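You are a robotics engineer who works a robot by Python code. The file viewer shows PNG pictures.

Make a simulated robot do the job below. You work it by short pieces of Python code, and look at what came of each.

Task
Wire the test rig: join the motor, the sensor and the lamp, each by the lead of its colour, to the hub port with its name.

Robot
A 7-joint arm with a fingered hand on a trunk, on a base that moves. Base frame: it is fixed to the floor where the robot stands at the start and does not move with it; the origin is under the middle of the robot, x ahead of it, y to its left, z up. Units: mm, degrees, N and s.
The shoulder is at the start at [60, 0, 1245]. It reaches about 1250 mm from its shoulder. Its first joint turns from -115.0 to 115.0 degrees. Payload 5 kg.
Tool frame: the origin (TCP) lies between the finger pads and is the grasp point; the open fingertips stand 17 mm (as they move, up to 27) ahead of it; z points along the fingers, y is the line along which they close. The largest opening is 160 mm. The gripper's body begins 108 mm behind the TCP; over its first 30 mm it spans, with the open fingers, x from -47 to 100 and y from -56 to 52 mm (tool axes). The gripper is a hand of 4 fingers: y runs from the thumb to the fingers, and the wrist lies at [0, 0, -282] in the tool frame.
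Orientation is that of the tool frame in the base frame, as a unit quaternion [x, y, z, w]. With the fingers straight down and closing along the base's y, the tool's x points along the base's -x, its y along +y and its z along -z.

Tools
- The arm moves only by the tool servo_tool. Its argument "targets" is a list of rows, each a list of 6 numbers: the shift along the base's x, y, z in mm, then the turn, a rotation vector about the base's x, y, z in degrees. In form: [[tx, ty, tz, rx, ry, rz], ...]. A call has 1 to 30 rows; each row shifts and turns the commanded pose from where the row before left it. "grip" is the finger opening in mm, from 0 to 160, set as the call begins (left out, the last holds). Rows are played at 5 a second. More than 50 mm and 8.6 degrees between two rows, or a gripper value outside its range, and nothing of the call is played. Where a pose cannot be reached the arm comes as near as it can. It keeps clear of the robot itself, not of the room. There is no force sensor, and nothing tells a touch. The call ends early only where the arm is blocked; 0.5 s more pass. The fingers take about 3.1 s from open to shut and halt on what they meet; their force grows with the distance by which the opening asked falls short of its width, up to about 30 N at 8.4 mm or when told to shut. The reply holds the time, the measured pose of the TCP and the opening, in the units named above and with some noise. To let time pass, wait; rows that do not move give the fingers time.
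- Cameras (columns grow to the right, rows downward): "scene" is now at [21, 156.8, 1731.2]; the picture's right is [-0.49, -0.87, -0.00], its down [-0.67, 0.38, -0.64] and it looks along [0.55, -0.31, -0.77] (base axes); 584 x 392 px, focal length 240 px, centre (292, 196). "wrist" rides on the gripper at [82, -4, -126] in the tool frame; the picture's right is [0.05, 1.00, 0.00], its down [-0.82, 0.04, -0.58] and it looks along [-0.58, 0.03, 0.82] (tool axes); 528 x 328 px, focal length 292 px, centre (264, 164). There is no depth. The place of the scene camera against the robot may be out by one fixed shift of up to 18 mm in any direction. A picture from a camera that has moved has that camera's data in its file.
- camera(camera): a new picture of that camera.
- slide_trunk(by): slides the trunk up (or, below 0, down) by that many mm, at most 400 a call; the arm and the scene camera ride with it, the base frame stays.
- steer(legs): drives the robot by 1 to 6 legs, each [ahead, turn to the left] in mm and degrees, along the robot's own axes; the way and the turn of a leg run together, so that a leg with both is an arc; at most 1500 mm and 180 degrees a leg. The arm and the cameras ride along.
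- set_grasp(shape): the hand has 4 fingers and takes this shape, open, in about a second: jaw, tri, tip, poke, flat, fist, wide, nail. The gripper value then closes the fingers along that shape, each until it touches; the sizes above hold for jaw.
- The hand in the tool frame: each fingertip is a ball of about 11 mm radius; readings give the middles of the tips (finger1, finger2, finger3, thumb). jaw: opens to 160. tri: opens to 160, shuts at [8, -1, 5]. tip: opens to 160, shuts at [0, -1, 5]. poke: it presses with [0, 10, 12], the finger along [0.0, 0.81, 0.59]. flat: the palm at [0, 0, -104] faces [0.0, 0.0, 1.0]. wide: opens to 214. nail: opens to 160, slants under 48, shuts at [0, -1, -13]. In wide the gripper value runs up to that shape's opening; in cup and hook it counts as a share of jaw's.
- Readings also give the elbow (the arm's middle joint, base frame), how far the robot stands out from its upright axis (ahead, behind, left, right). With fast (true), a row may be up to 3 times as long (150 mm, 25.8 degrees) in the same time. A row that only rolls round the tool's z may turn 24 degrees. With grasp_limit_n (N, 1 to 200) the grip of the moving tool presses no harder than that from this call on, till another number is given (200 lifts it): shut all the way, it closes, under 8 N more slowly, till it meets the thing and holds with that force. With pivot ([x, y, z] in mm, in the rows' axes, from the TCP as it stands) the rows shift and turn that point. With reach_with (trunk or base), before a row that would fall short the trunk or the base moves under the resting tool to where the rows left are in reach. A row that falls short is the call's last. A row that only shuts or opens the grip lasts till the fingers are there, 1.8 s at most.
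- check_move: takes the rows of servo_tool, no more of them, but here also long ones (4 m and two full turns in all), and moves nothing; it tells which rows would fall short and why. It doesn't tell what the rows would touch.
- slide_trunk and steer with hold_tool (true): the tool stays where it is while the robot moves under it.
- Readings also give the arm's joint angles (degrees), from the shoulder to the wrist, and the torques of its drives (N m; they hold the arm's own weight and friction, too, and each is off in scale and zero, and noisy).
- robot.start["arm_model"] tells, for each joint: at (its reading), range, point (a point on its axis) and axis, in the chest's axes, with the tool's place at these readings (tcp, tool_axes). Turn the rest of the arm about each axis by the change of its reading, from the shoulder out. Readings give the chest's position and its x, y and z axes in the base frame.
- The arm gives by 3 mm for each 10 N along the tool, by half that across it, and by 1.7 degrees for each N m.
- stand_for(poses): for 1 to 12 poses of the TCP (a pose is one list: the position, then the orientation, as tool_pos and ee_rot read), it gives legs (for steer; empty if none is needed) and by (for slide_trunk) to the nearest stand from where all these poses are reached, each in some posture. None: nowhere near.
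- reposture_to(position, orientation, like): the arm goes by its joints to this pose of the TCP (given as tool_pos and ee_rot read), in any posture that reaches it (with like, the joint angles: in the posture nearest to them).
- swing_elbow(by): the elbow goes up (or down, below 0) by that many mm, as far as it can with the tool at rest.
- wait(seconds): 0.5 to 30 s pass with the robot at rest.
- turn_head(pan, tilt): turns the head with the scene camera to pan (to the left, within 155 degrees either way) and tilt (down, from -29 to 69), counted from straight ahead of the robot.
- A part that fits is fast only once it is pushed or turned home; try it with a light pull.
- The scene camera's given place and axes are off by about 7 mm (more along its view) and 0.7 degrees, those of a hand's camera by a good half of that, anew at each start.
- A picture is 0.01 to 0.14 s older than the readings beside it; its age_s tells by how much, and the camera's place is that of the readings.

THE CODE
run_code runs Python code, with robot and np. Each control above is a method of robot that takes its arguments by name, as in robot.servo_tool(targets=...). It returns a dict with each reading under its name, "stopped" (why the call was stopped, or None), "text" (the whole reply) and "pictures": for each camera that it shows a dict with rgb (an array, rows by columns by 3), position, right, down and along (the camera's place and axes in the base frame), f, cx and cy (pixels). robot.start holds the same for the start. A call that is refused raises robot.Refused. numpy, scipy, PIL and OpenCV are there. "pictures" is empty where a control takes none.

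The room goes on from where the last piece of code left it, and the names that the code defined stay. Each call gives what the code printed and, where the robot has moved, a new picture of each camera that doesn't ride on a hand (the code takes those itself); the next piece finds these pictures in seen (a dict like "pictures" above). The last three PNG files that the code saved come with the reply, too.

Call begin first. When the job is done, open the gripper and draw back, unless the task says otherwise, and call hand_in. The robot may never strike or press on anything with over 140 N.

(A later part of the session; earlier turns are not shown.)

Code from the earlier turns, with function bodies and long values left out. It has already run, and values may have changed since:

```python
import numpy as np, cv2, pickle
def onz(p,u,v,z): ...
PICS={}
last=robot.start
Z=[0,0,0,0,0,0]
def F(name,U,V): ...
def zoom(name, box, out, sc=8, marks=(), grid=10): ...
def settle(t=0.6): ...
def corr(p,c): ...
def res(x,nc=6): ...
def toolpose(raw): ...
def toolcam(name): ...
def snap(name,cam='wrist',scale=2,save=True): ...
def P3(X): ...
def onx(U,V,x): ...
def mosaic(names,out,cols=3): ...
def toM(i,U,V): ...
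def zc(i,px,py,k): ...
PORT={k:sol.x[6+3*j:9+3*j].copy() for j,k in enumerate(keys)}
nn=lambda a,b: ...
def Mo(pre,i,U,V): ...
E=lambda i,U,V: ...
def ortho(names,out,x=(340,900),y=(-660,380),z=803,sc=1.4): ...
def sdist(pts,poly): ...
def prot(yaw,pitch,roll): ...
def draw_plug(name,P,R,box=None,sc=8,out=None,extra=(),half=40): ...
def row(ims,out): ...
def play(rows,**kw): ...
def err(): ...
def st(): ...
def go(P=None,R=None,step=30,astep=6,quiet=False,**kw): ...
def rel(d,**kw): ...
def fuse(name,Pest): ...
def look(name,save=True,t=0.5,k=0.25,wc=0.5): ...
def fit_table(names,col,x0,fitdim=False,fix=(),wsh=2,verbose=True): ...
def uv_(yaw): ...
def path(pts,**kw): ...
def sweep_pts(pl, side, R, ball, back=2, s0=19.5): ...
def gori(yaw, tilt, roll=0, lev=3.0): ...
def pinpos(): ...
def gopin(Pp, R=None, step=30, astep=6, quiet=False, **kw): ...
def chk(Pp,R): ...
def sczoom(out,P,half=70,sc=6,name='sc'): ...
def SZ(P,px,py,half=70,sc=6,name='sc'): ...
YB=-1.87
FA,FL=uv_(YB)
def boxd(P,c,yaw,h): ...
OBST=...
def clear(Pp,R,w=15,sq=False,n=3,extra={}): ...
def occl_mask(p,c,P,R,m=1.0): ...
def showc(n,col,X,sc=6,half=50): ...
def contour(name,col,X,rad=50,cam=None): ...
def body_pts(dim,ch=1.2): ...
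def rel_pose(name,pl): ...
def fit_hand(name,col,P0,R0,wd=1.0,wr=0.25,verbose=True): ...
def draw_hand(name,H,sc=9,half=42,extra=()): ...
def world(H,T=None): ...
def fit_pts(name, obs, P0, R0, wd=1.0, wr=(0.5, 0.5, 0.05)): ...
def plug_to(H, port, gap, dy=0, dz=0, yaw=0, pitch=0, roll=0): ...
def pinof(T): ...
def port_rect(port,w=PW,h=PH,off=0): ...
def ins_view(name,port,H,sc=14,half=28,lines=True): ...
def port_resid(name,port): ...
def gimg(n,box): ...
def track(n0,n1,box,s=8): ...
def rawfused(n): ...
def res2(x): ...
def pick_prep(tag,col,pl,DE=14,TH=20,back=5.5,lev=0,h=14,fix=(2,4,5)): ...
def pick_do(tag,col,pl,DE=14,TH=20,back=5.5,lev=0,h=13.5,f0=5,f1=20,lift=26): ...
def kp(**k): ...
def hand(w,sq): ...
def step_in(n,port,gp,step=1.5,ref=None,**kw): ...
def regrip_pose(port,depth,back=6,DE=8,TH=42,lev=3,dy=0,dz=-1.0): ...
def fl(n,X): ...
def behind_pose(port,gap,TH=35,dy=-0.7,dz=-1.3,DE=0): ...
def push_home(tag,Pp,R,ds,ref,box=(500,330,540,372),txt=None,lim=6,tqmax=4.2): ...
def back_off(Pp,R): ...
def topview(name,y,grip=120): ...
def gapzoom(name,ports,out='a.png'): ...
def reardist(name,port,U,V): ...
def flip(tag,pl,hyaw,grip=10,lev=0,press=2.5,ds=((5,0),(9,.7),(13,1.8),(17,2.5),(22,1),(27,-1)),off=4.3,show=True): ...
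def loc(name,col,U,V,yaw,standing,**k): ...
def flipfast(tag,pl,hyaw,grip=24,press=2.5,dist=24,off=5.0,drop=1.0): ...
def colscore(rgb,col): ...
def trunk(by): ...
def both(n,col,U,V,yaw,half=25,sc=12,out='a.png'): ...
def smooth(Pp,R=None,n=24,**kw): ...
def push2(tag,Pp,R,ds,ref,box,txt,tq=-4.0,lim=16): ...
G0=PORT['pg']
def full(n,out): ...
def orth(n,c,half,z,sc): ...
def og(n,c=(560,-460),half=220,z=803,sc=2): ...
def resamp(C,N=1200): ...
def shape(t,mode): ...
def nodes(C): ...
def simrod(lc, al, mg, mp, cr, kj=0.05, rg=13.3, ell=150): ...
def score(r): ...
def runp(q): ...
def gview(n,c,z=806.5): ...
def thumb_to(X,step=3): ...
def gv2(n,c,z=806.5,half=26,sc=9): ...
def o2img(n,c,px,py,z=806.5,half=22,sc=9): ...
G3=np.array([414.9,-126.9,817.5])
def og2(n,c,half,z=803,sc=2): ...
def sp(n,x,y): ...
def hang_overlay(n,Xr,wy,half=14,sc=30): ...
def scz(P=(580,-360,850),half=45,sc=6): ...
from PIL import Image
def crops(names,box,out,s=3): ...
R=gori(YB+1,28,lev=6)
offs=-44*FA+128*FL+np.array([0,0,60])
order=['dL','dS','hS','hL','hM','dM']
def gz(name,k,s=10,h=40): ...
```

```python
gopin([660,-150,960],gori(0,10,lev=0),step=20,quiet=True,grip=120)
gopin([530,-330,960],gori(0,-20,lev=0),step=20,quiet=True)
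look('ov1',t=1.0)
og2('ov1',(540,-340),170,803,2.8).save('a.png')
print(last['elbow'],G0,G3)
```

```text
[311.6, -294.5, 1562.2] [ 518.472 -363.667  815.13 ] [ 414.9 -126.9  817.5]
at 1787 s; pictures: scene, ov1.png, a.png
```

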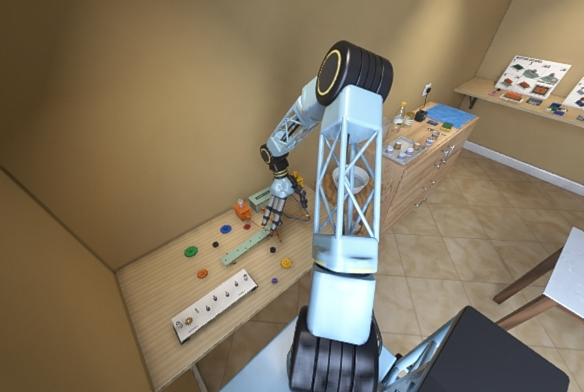

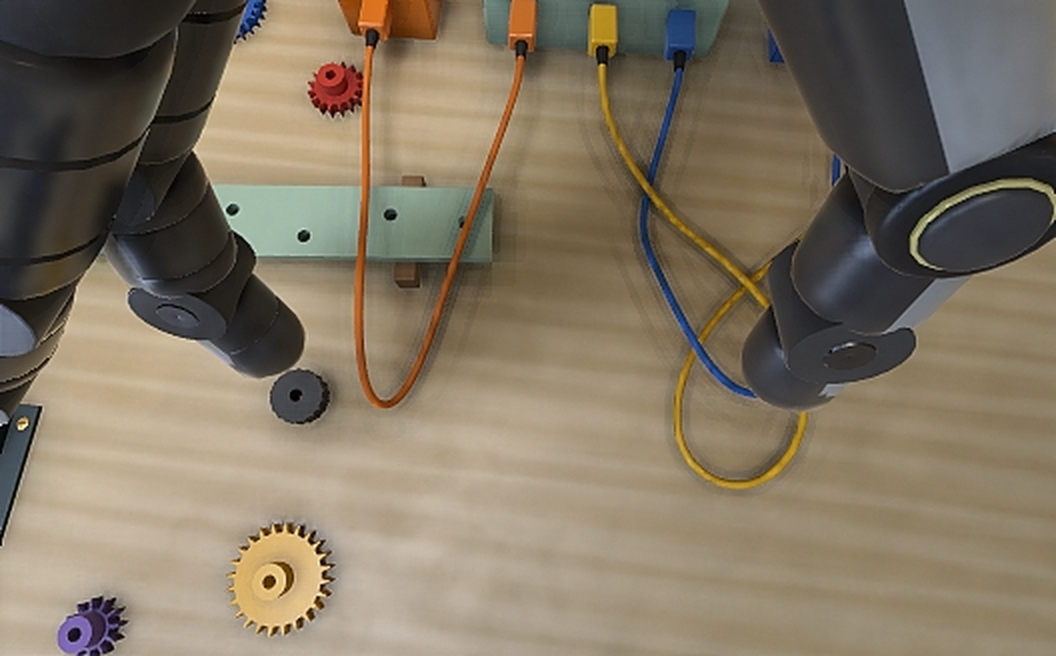

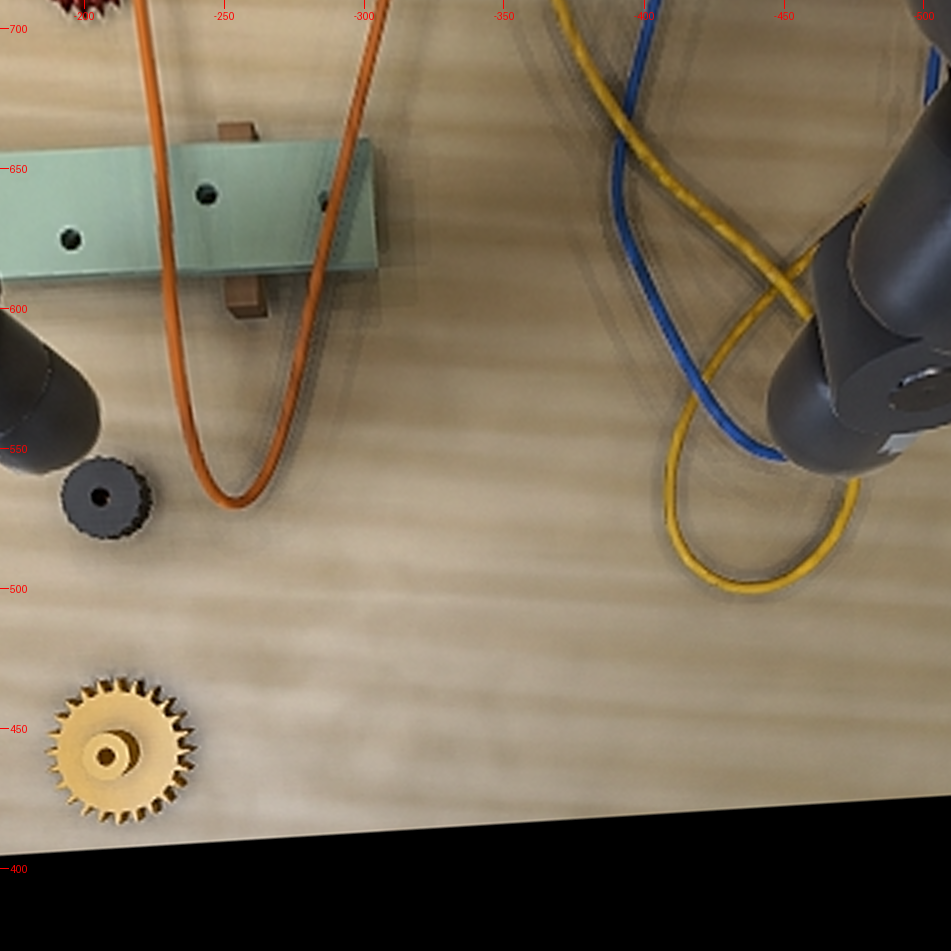

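```python
Rg=gori(41,0,lev=2)
print(OBST.keys())
print('src',clear([414.9,-126.9,817.5],Rg,w=28,n=6))
print('dst',clear([518.5,-363.7,817.2],Rg,w=28,n=6))
U,V=74,634
print(onz(*F('ov1',U,V),816.5))
gopin([440,-160,930],Rg,step=20,quiet=True,grip=28)
gopin([414.9,-126.9,860],Rg,step=12,quiet=True)
gopin([414.9,-126.9,832],Rg,step=6)
look('pg1',t=1.0)
```

```text
dict_keys(['motor', 'hub', 'sensor', 'lamp', 'mcyl', 'shead', 'bulb', 'bar', 'foot', 'red', 'bluegear', 'green', 'orangegear', 'blk1', 'blk2', 'ygear', 'panel', 'wall', 'lwall', 'pS', 'pSd', 'purple', 'pLd', 'pL', 'pM'])
src [(-6.0, 'f2', 'purple'), (-5.1, 'th', 'purple'), (13.6, 'thi', 'purple'), (16.8, 'f2d', 'purple'), (19.3, 'f2d', 'table'), (20.6, 'thi', 'ygear')]
dst [(15.2, 'f3_0', 'ygear'), (19.0, 'f2d', 'table'), (20.5, 'thi', 'table'), (28.7, 'f1_0', 'table'), (28.7, 'f3_0', 'table'), (36.3, 'f3_1', 'ygear')]
[ 414.22  -126.398  816.5  ]
t 1793.1 cmd [ 415.2 -127.2  837.2] err [ 0.  -0.5  0.7  0.1  0.  -0.1] w 27.0 J [35.9, 44.2, 16.1, 140.7, -100.3, 10.5, -54.4]
at 1794 s; pictures: scene, pg1.png
```

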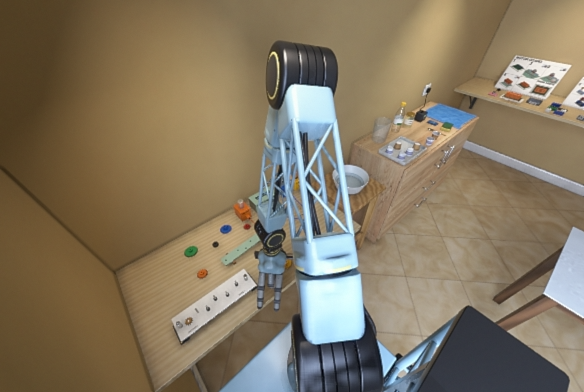

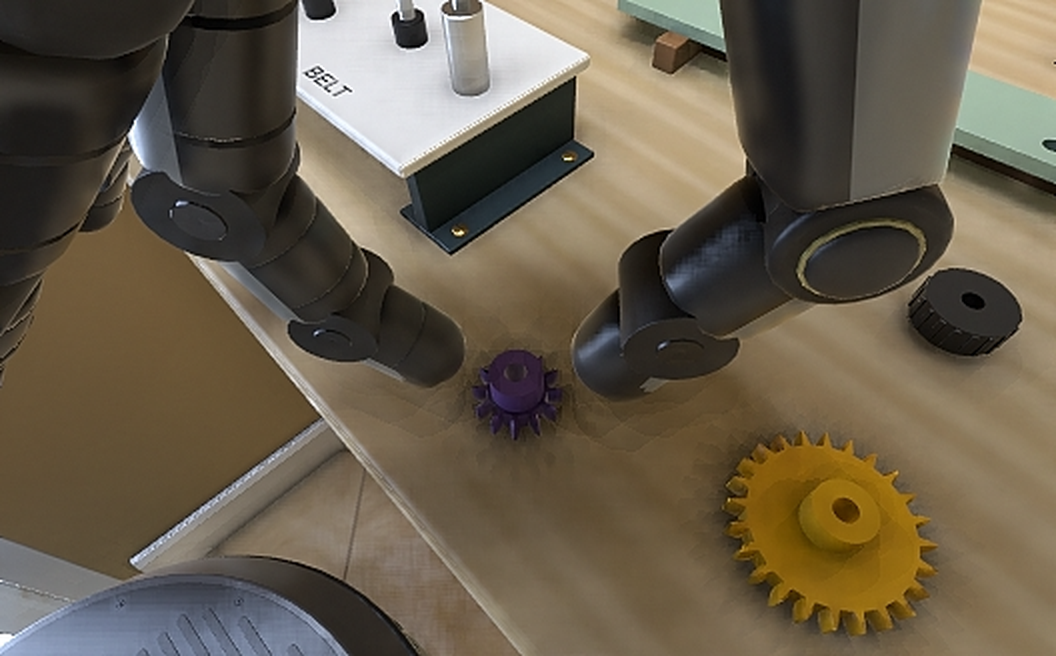

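```python
c=onz(*F('pg1',516,372),816.5); print(c)
Gp=np.array([c[0],c[1],817.5])
print([x for x in clear(Gp,Rg,w=28,n=12) if x[2]!='purple'])
gopin(Gp,Rg,step=4)
look('pg2',False,t=0.6)
r=play([Z],grip=0,grasp_limit_n=5)
look('pg3',False,t=2.0)
print(last.get('opening_mm',None), [ (k,last[k]) for k in last if 'grip' in k or 'open' in k])
crops(['pg1','pg2','pg3'],(400,260,640,460),'cmp.png',s=2)
```

```text
[ 414.011 -126.008  816.5  ]
[(19.3, 'f2d', 'table'), (20.8, 'thi', 'table'), (21.4, 'thi', 'ygear'), (28.2, 'th', 'ygear'), (29.0, 'f1_0', 'table'), (29.0, 'f3_0', 'table'), (31.0, 'f2d', 'panel'), (32.3, 'f2', 'panel')]
t 1795.2 cmd [ 414.3 -126.3  822.7] err [-0.4 -0.6 -0.8  0.1  0.  -0.1] w 27.0 J [38.6, 47.2, 18.8, 140.2, -106.5, 13.5, -49.1]
None []
at 1799 s; pictures: scene, cmp.png
```

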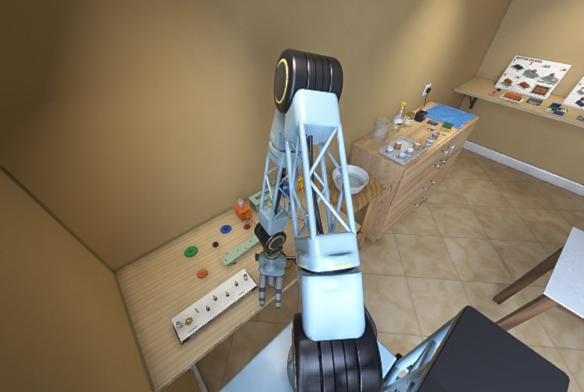

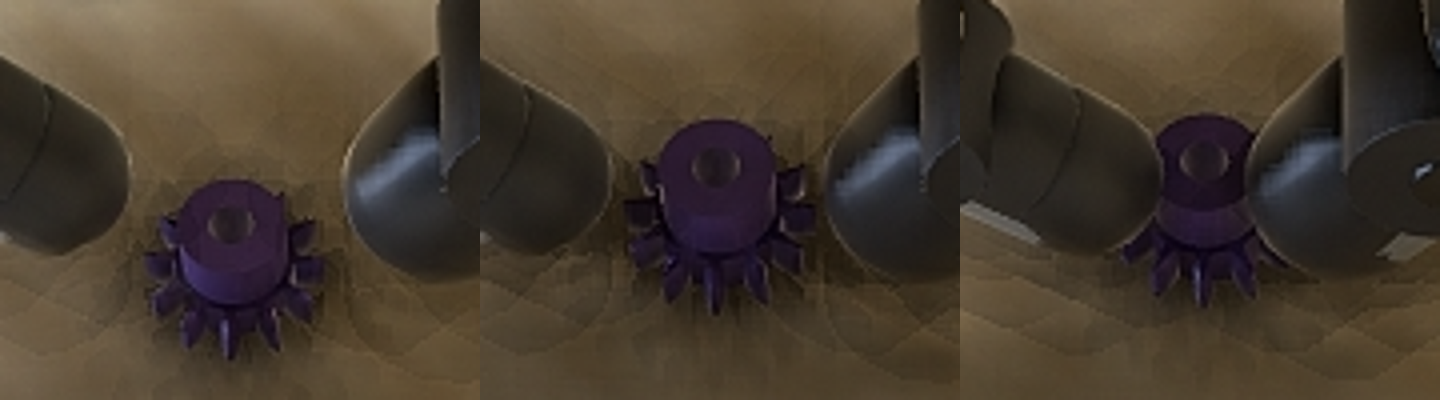

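```python
print(last.keys())
gopin(Gp+np.array([0,0,14]),Rg,step=4)
look('pg4',False,t=0.6)
gopin(Gp+np.array([0,0,62]),Rg,step=8)
look('pg5',t=0.6)
```

```text
dict_keys(['stopped', 'text', 'clock', 'tool_pos', 'ee_rot', 'width', 'shape', 'fingertips', 'joint angles', 'joint torques', 'elbow', 'trunk travel left (down, up)', 'robot x, y, heading', 'stands out', 'chest position', 'chest axes', 'head pan, tilt', 'pictures'])
t 1800.3 cmd [ 414.3 -126.3  836.7] err [ 0.6 -0.9  0.2  0.1  0.  -0. ] w 10.2 J [36.2, 44.4, 16.6, 140.8, -101.4, 10.9, -53.1]
t 1802.8 cmd [ 414.3 -126.3  884.7] err [-0.1  0.2 -1.3 -0.1  0.1 -0. ] w 10.2 J [40.5, 38.0, 21.7, 142.4, -74.6, 12.8, -79.4]
at 1803 s; pictures: scene, pg5.png
```

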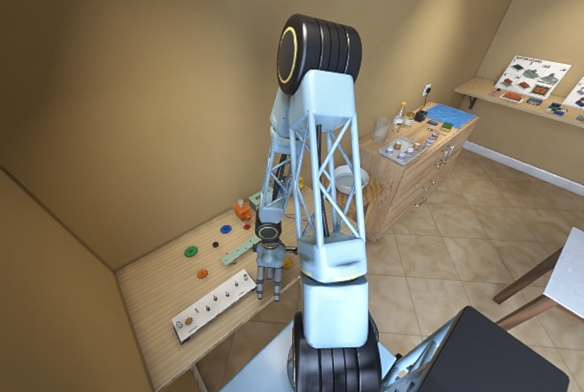

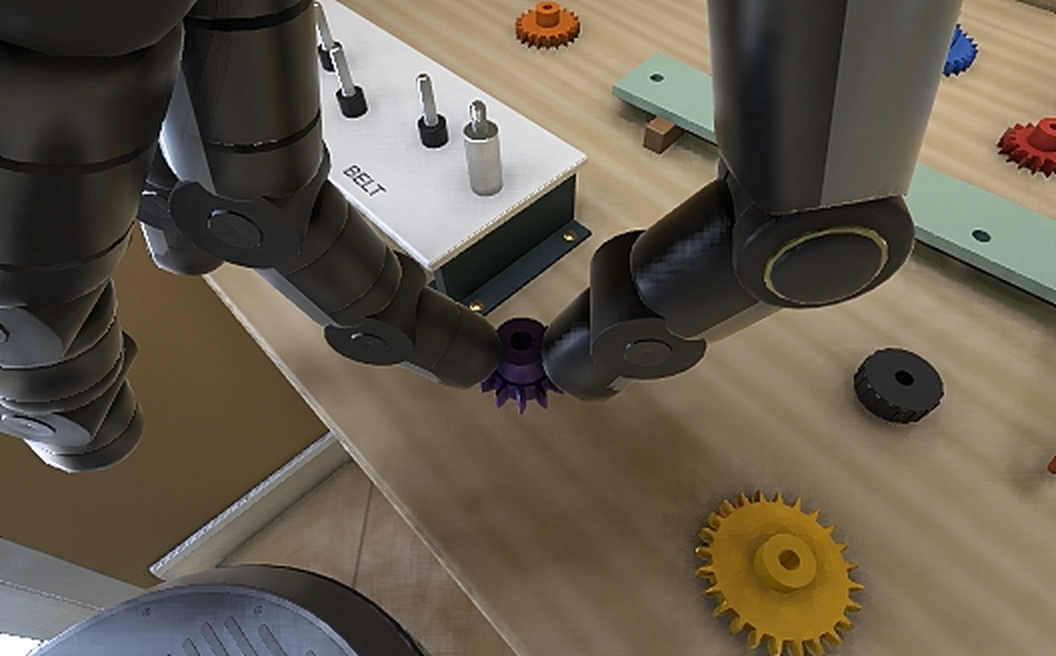

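```python
gopin([430,-230,879.5],Rg,step=10,quiet=True)
gopin([518.5,-363.7,879.5],Rg,step=10,quiet=True)
gopin([518.5,-363.7,832],Rg,step=7)
look('pg6',t=0.8)
```

```text
t 1811.7 cmd [ 518.8 -364.   837.2] err [-0.1 -1.6  0.8  0.1  0.   0. ] w 10.1 J [65.7, 55.6, 33.7, 111.9, -56.4, 33.2, -123.3]
at 1812 s; pictures: scene, pg6.png
```

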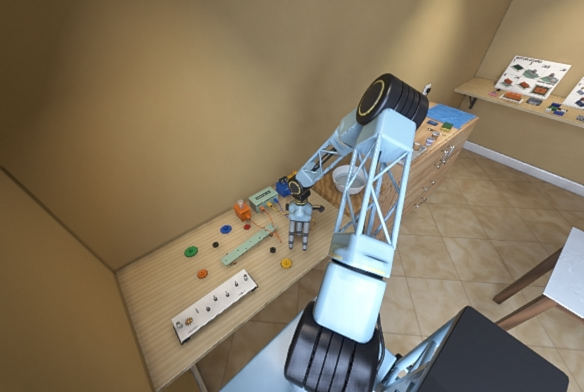

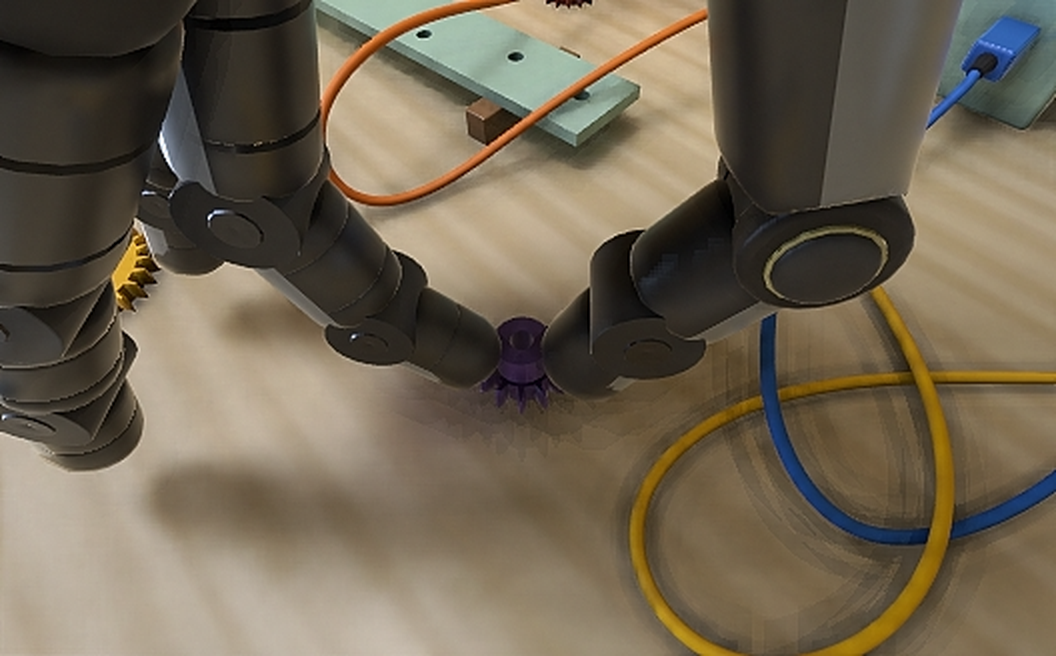

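```python
gopin([518.5,-363.2,820],Rg,step=4)
gopin([518.5,-363.2,816.4],Rg,step=2)
look('pg7',False,t=0.8)
play([Z],grip=26)
look('pg8',False,t=1.5)
gopin([518.5,-363.2,840],Rg,step=5)
look('pg9',False,t=0.6)
crops(['pg7','pg8','pg9'],(400,260,640,460),'cmp.png',s=2)
row([gview('pg1',(414,-126)),gview('pg9',(518.5,-363.7))],'a.png')
```

```text
t 1813.6 cmd [ 518.8 -363.5  825.2] err [ 2.2 -0.6  0.3  0.  -0.1 -0. ] w 10.1 J [64.8, 56.6, 32.7, 111.6, -57.3, 32.2, -122.5]
t 1814.3 cmd [ 518.8 -363.5  821.6] err [-0.3 -0.   1.5  0.  -0.1 -0. ] w 10.3 J [64.6, 56.8, 32.5, 111.5, -57.4, 32.0, -122.3]
t 1819.4 cmd [ 518.8 -363.5  845.2] err [ 1.4 -1.2  0.1  0.  -0.1 -0. ] w 26.8 J [65.8, 54.8, 34.1, 112.2, -55.7, 33.4, -123.7]
at 1820 s; pictures: scene, cmp.png, a.png
```

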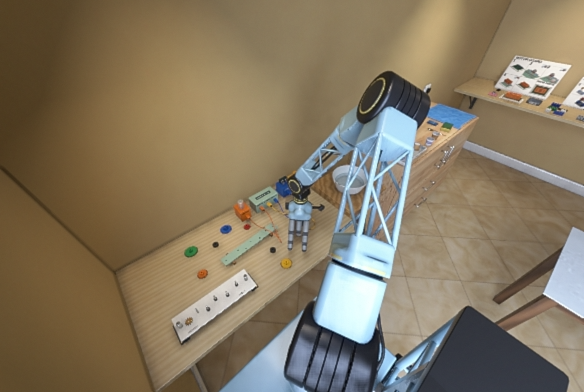

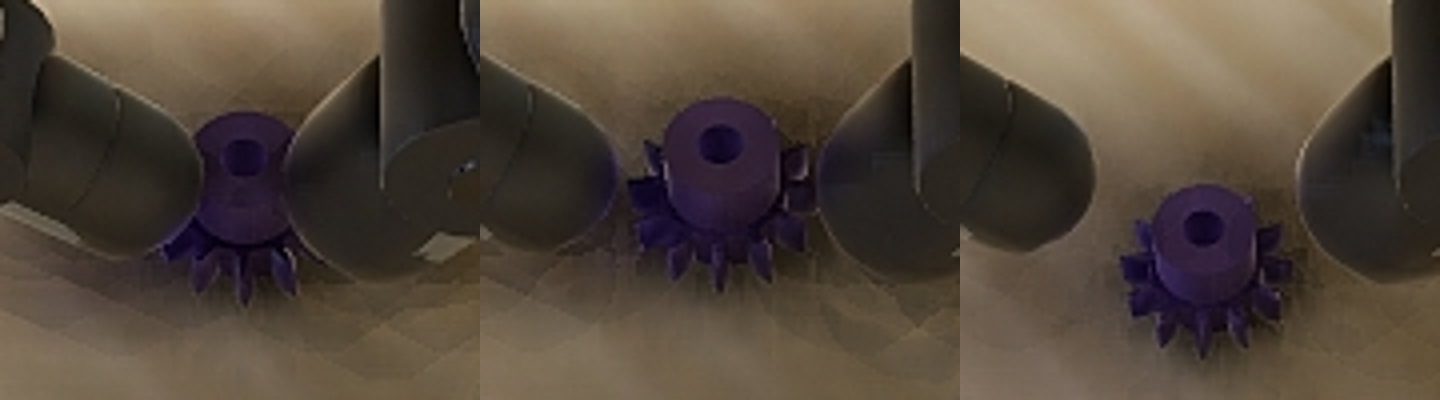

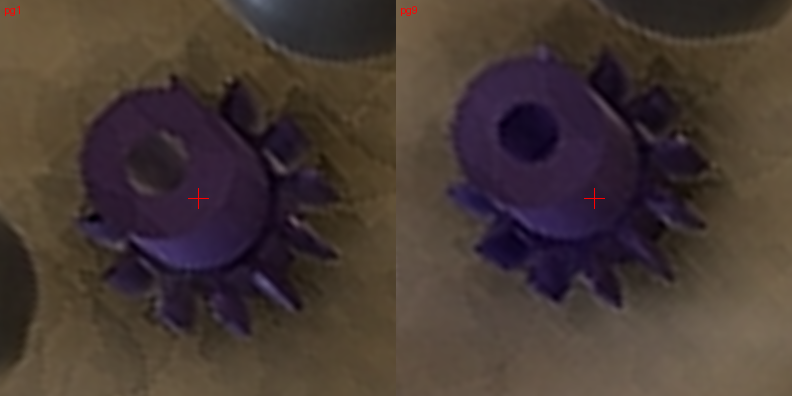

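```python
gopin([518.5,-363.2,900],Rg,step=12,quiet=True)
gopin([560,-400,1000],gori(0,-10,lev=0),step=20,quiet=True,grip=160)
look('fin1',t=1.5)
gopin([590,-120,1020],gori(0,-10,lev=0),step=25,quiet=True)
look('fin2',t=1.0)
print(last['elbow'], list(PICS.keys())[:30])
print(robot.start['head pan, tilt'], robot.start['pictures']['scene']['position'], last['robot x, y, heading'])
```

```text
[317.8, -201.7, 1624.2] ['w1', 'sh_tri', 'sh_nail', 'sh_tip', 'h1', 'h2', 'h3', 'c0', 'c1', 'c2', 'c3', 'c4', 'c5', 'c6', 'c7', 'c8', 'd0', 'd1', 'd2', 'd3', 'd4', 'd5', 'e0', 'e1', 'e2', 'e3', 'e4', 'e5', 't0', 't1']
[-29.7, 50.5] [  21.   156.8 1731.2] [-3.8, -1.8, 0.0]
at 1829 s; pictures: scene, fin1.png, fin2.png
```

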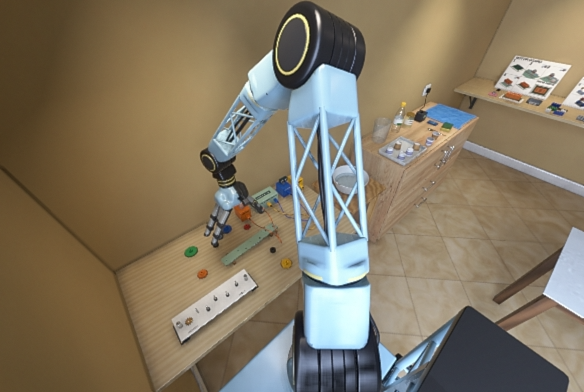

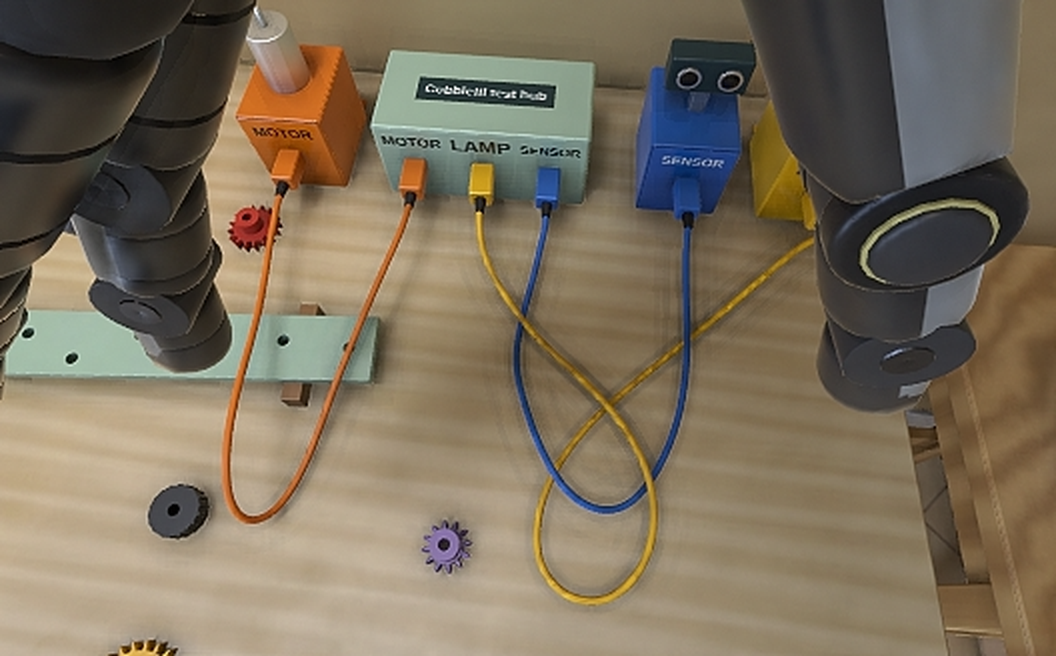

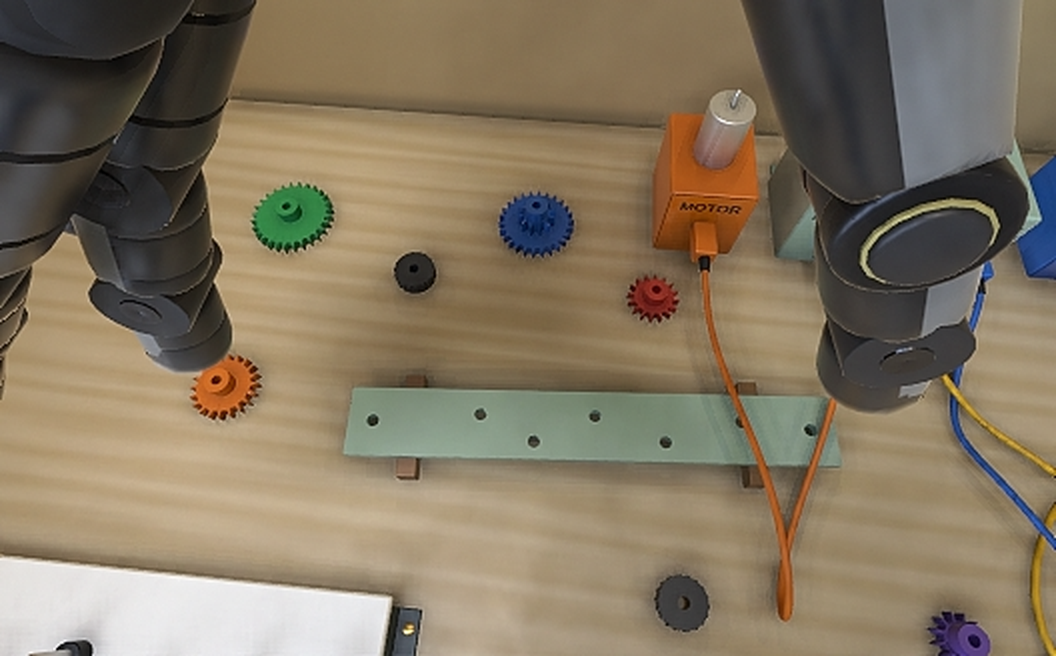

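```python
for nm,(U,V,z,o) in {'red':(654,289,816.5,(723,-201)),'blue':(536,204,822,(785,-117)),'green':(289,207,816.5,(778,65)),'orange':(217,381,816.5,(642,78)),'knob1':(413,269,812,(731,-35)),'knob2':(684,603,812,(531,-212))}.items():
    X=onz(*F('fin2',U,V),z); print(nm,X.round(1),np.round(X[:2]-np.array(o),1))
print('purple',onz(*F('fin1',444,544),816.5)-G0)
print(robot.start['tool_pos'],robot.start['ee_rot'],robot.start['joint angles'],robot.start['elbow'],last['tool_pos'],last['trunk travel left (down, up)'],robot.start['trunk travel left (down, up)'])
```

```text
red [ 724.2 -199.9  816.5] [1.2 1.1]
blue [ 786.2 -116.3  822. ] [1.2 0.7]
green [777.4  63.7 816.5] [-0.6 -1.3]
orange [641.7  77.6 816.5] [-0.3 -0.4]
knob1 [733.1 -33.1 812. ] [2.1 1.9]
knob2 [ 531.9 -210.8  812. ] [0.9 1.2]
purple [4.086 3.326 1.37 ]
[290.8, -490.3, 1073.2] [0.0, 1.0, 0.001, 0.0] [97.2, 26.6, 38.9, 120.3, -25.3, 41.2, -131.8] [53.6, -253.6, 1676.1] [591.0, -120.1, 1024.9] [-600.0, 390.0] [-600.0, 390.0]
at 1829 s; pictures: none, as the robot has not moved
```

```python
gopin([500,-330,1068],gori(0,0,lev=0),step=25,quiet=True); print(last['elbow'],last['stopped'])
gopin([330,-490,1068],gori(0,0,lev=0),step=25); print(last['elbow'],last['stopped'])
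r=robot.turn_head(pan=-29.7,tilt=50.5)
r=robot.wait(seconds=5)
p=robot.camera(camera='scene')['pictures']['scene']
p0=robot.start['pictures']['scene']
print(p['position'],p0['position'],p['along'],p0['along'])
a=Image.fromarray(np.asarray(p0['rgb']).astype(np.uint8)); b=Image.fromarray(np.asarray(p['rgb']).astype(np.uint8))
o=Image.new('RGB',(1168,392)); o.paste(a,(0,0)); o.paste(b,(584,0)); o=o.resize((1752,588),Image.BICUBIC); o.save('a.png')
bx=(150,130,400,330)
o=Image.new('RGB',(1900,760)); o.paste(a.crop(bx).resize((950,760),Image.BICUBIC),(0,0)); o.paste(b.crop(bx).resize((950,760),Image.BICUBIC),(950,0)); o.save('b.png')
```

```text
[168.4, -245.8, 1665.6] None
t 1833.8 cmd [ 330.  -490.2 1073.2] err [-0.7  0.4 -1.  -0.  -0.1  0.5] w 160.1 J [95.6, 29.3, 42.1, 118.0, -28.5, 43.0, -126.1]
[61.7, -275.8, 1664.8] None
[  21.   156.8 1731.7] [  21.   156.8 1731.2] [ 0.553 -0.315 -0.771] [ 0.553 -0.315 -0.772]
at 1840 s; pictures: scene, a.png, b.png
```

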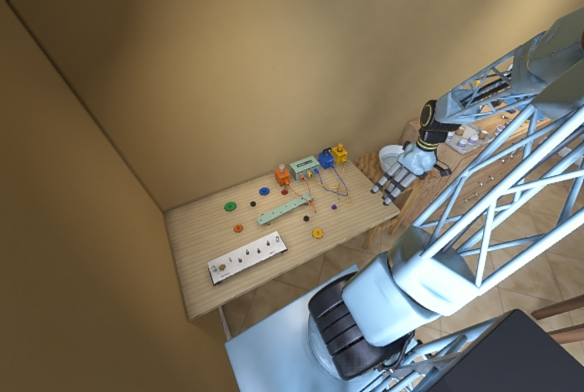

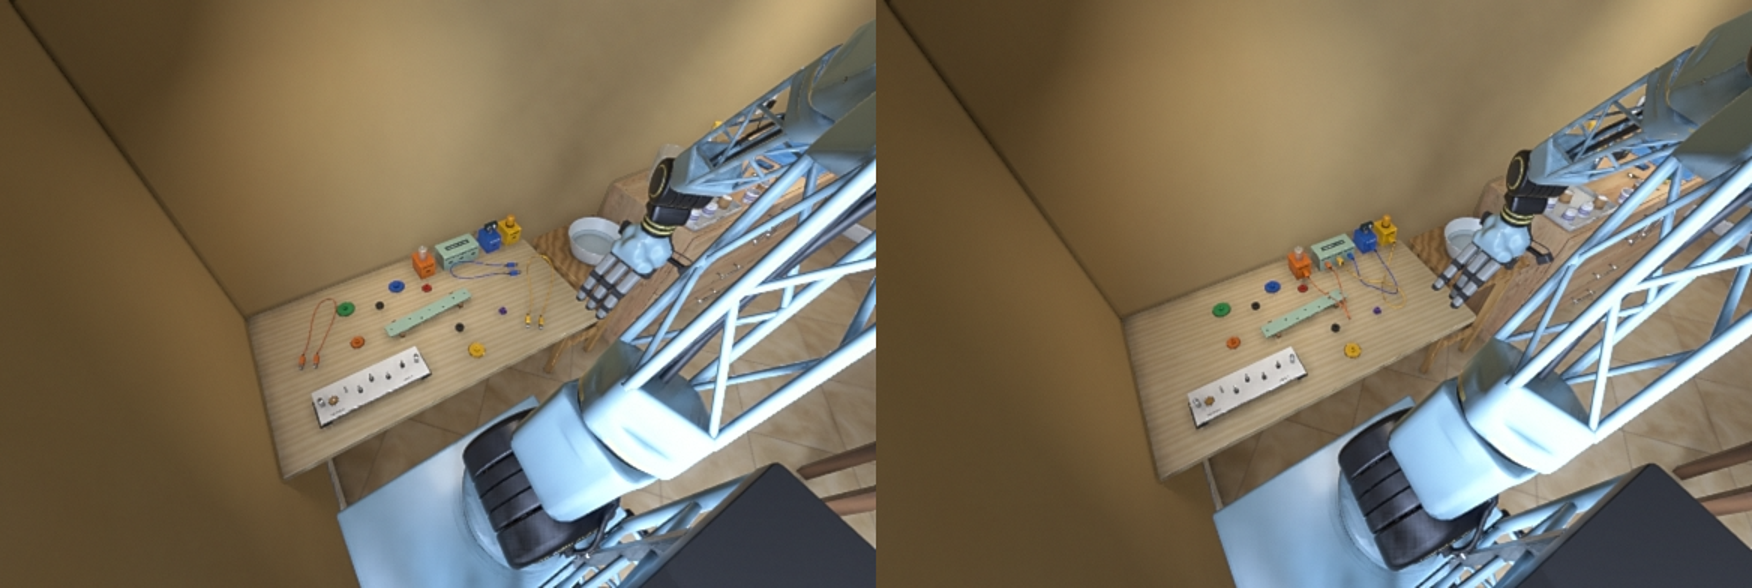

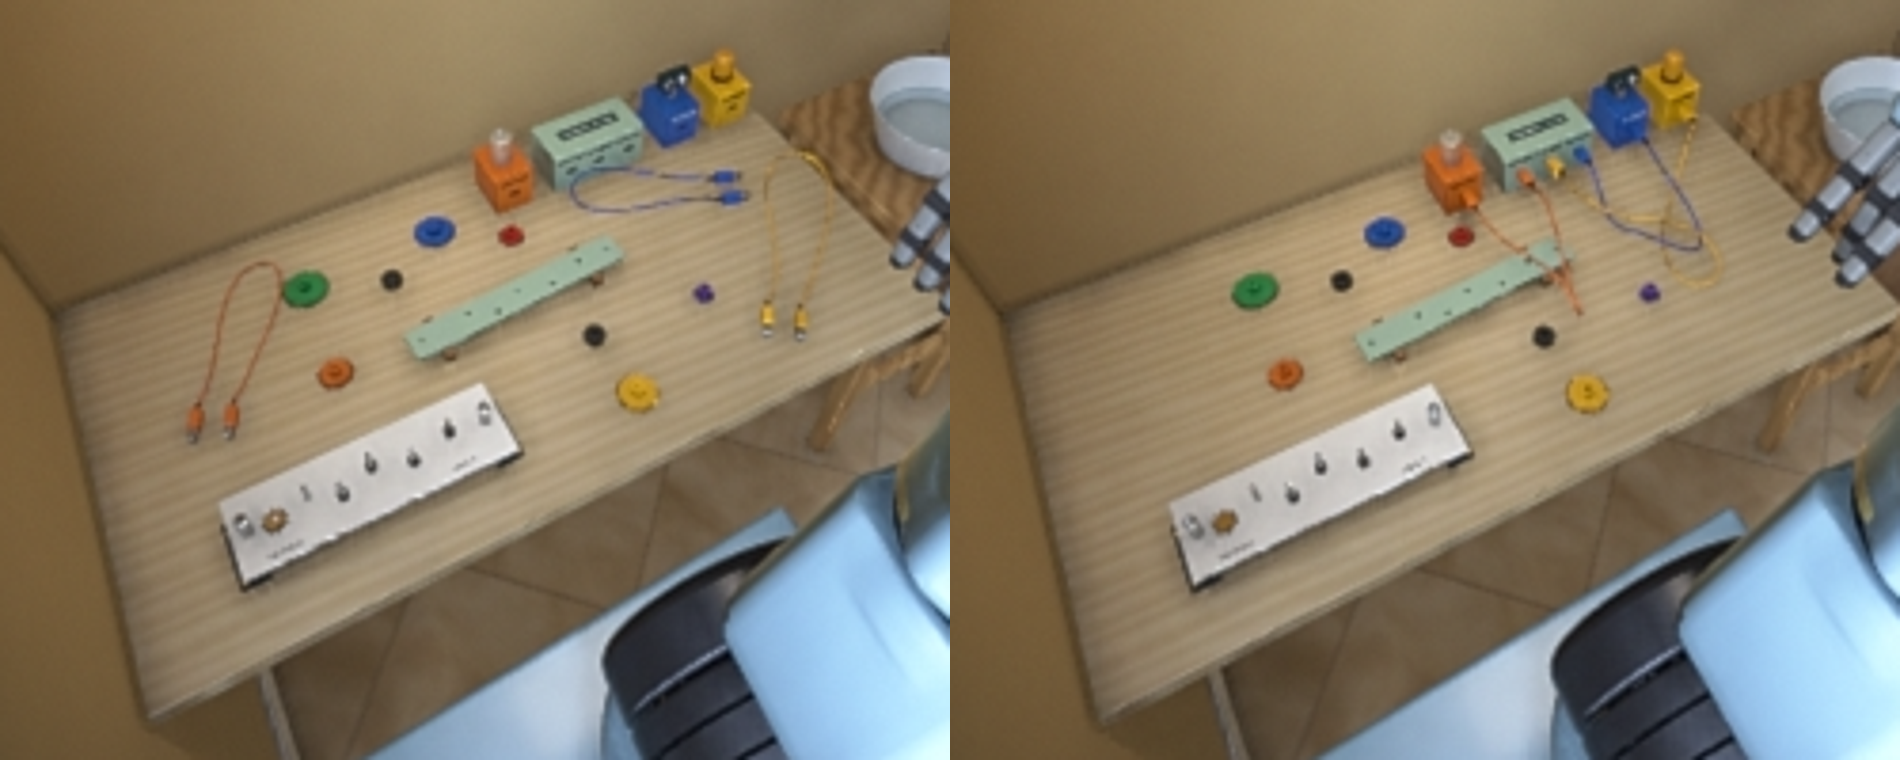

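Request:
hand_in()

```text
Handed in.
```

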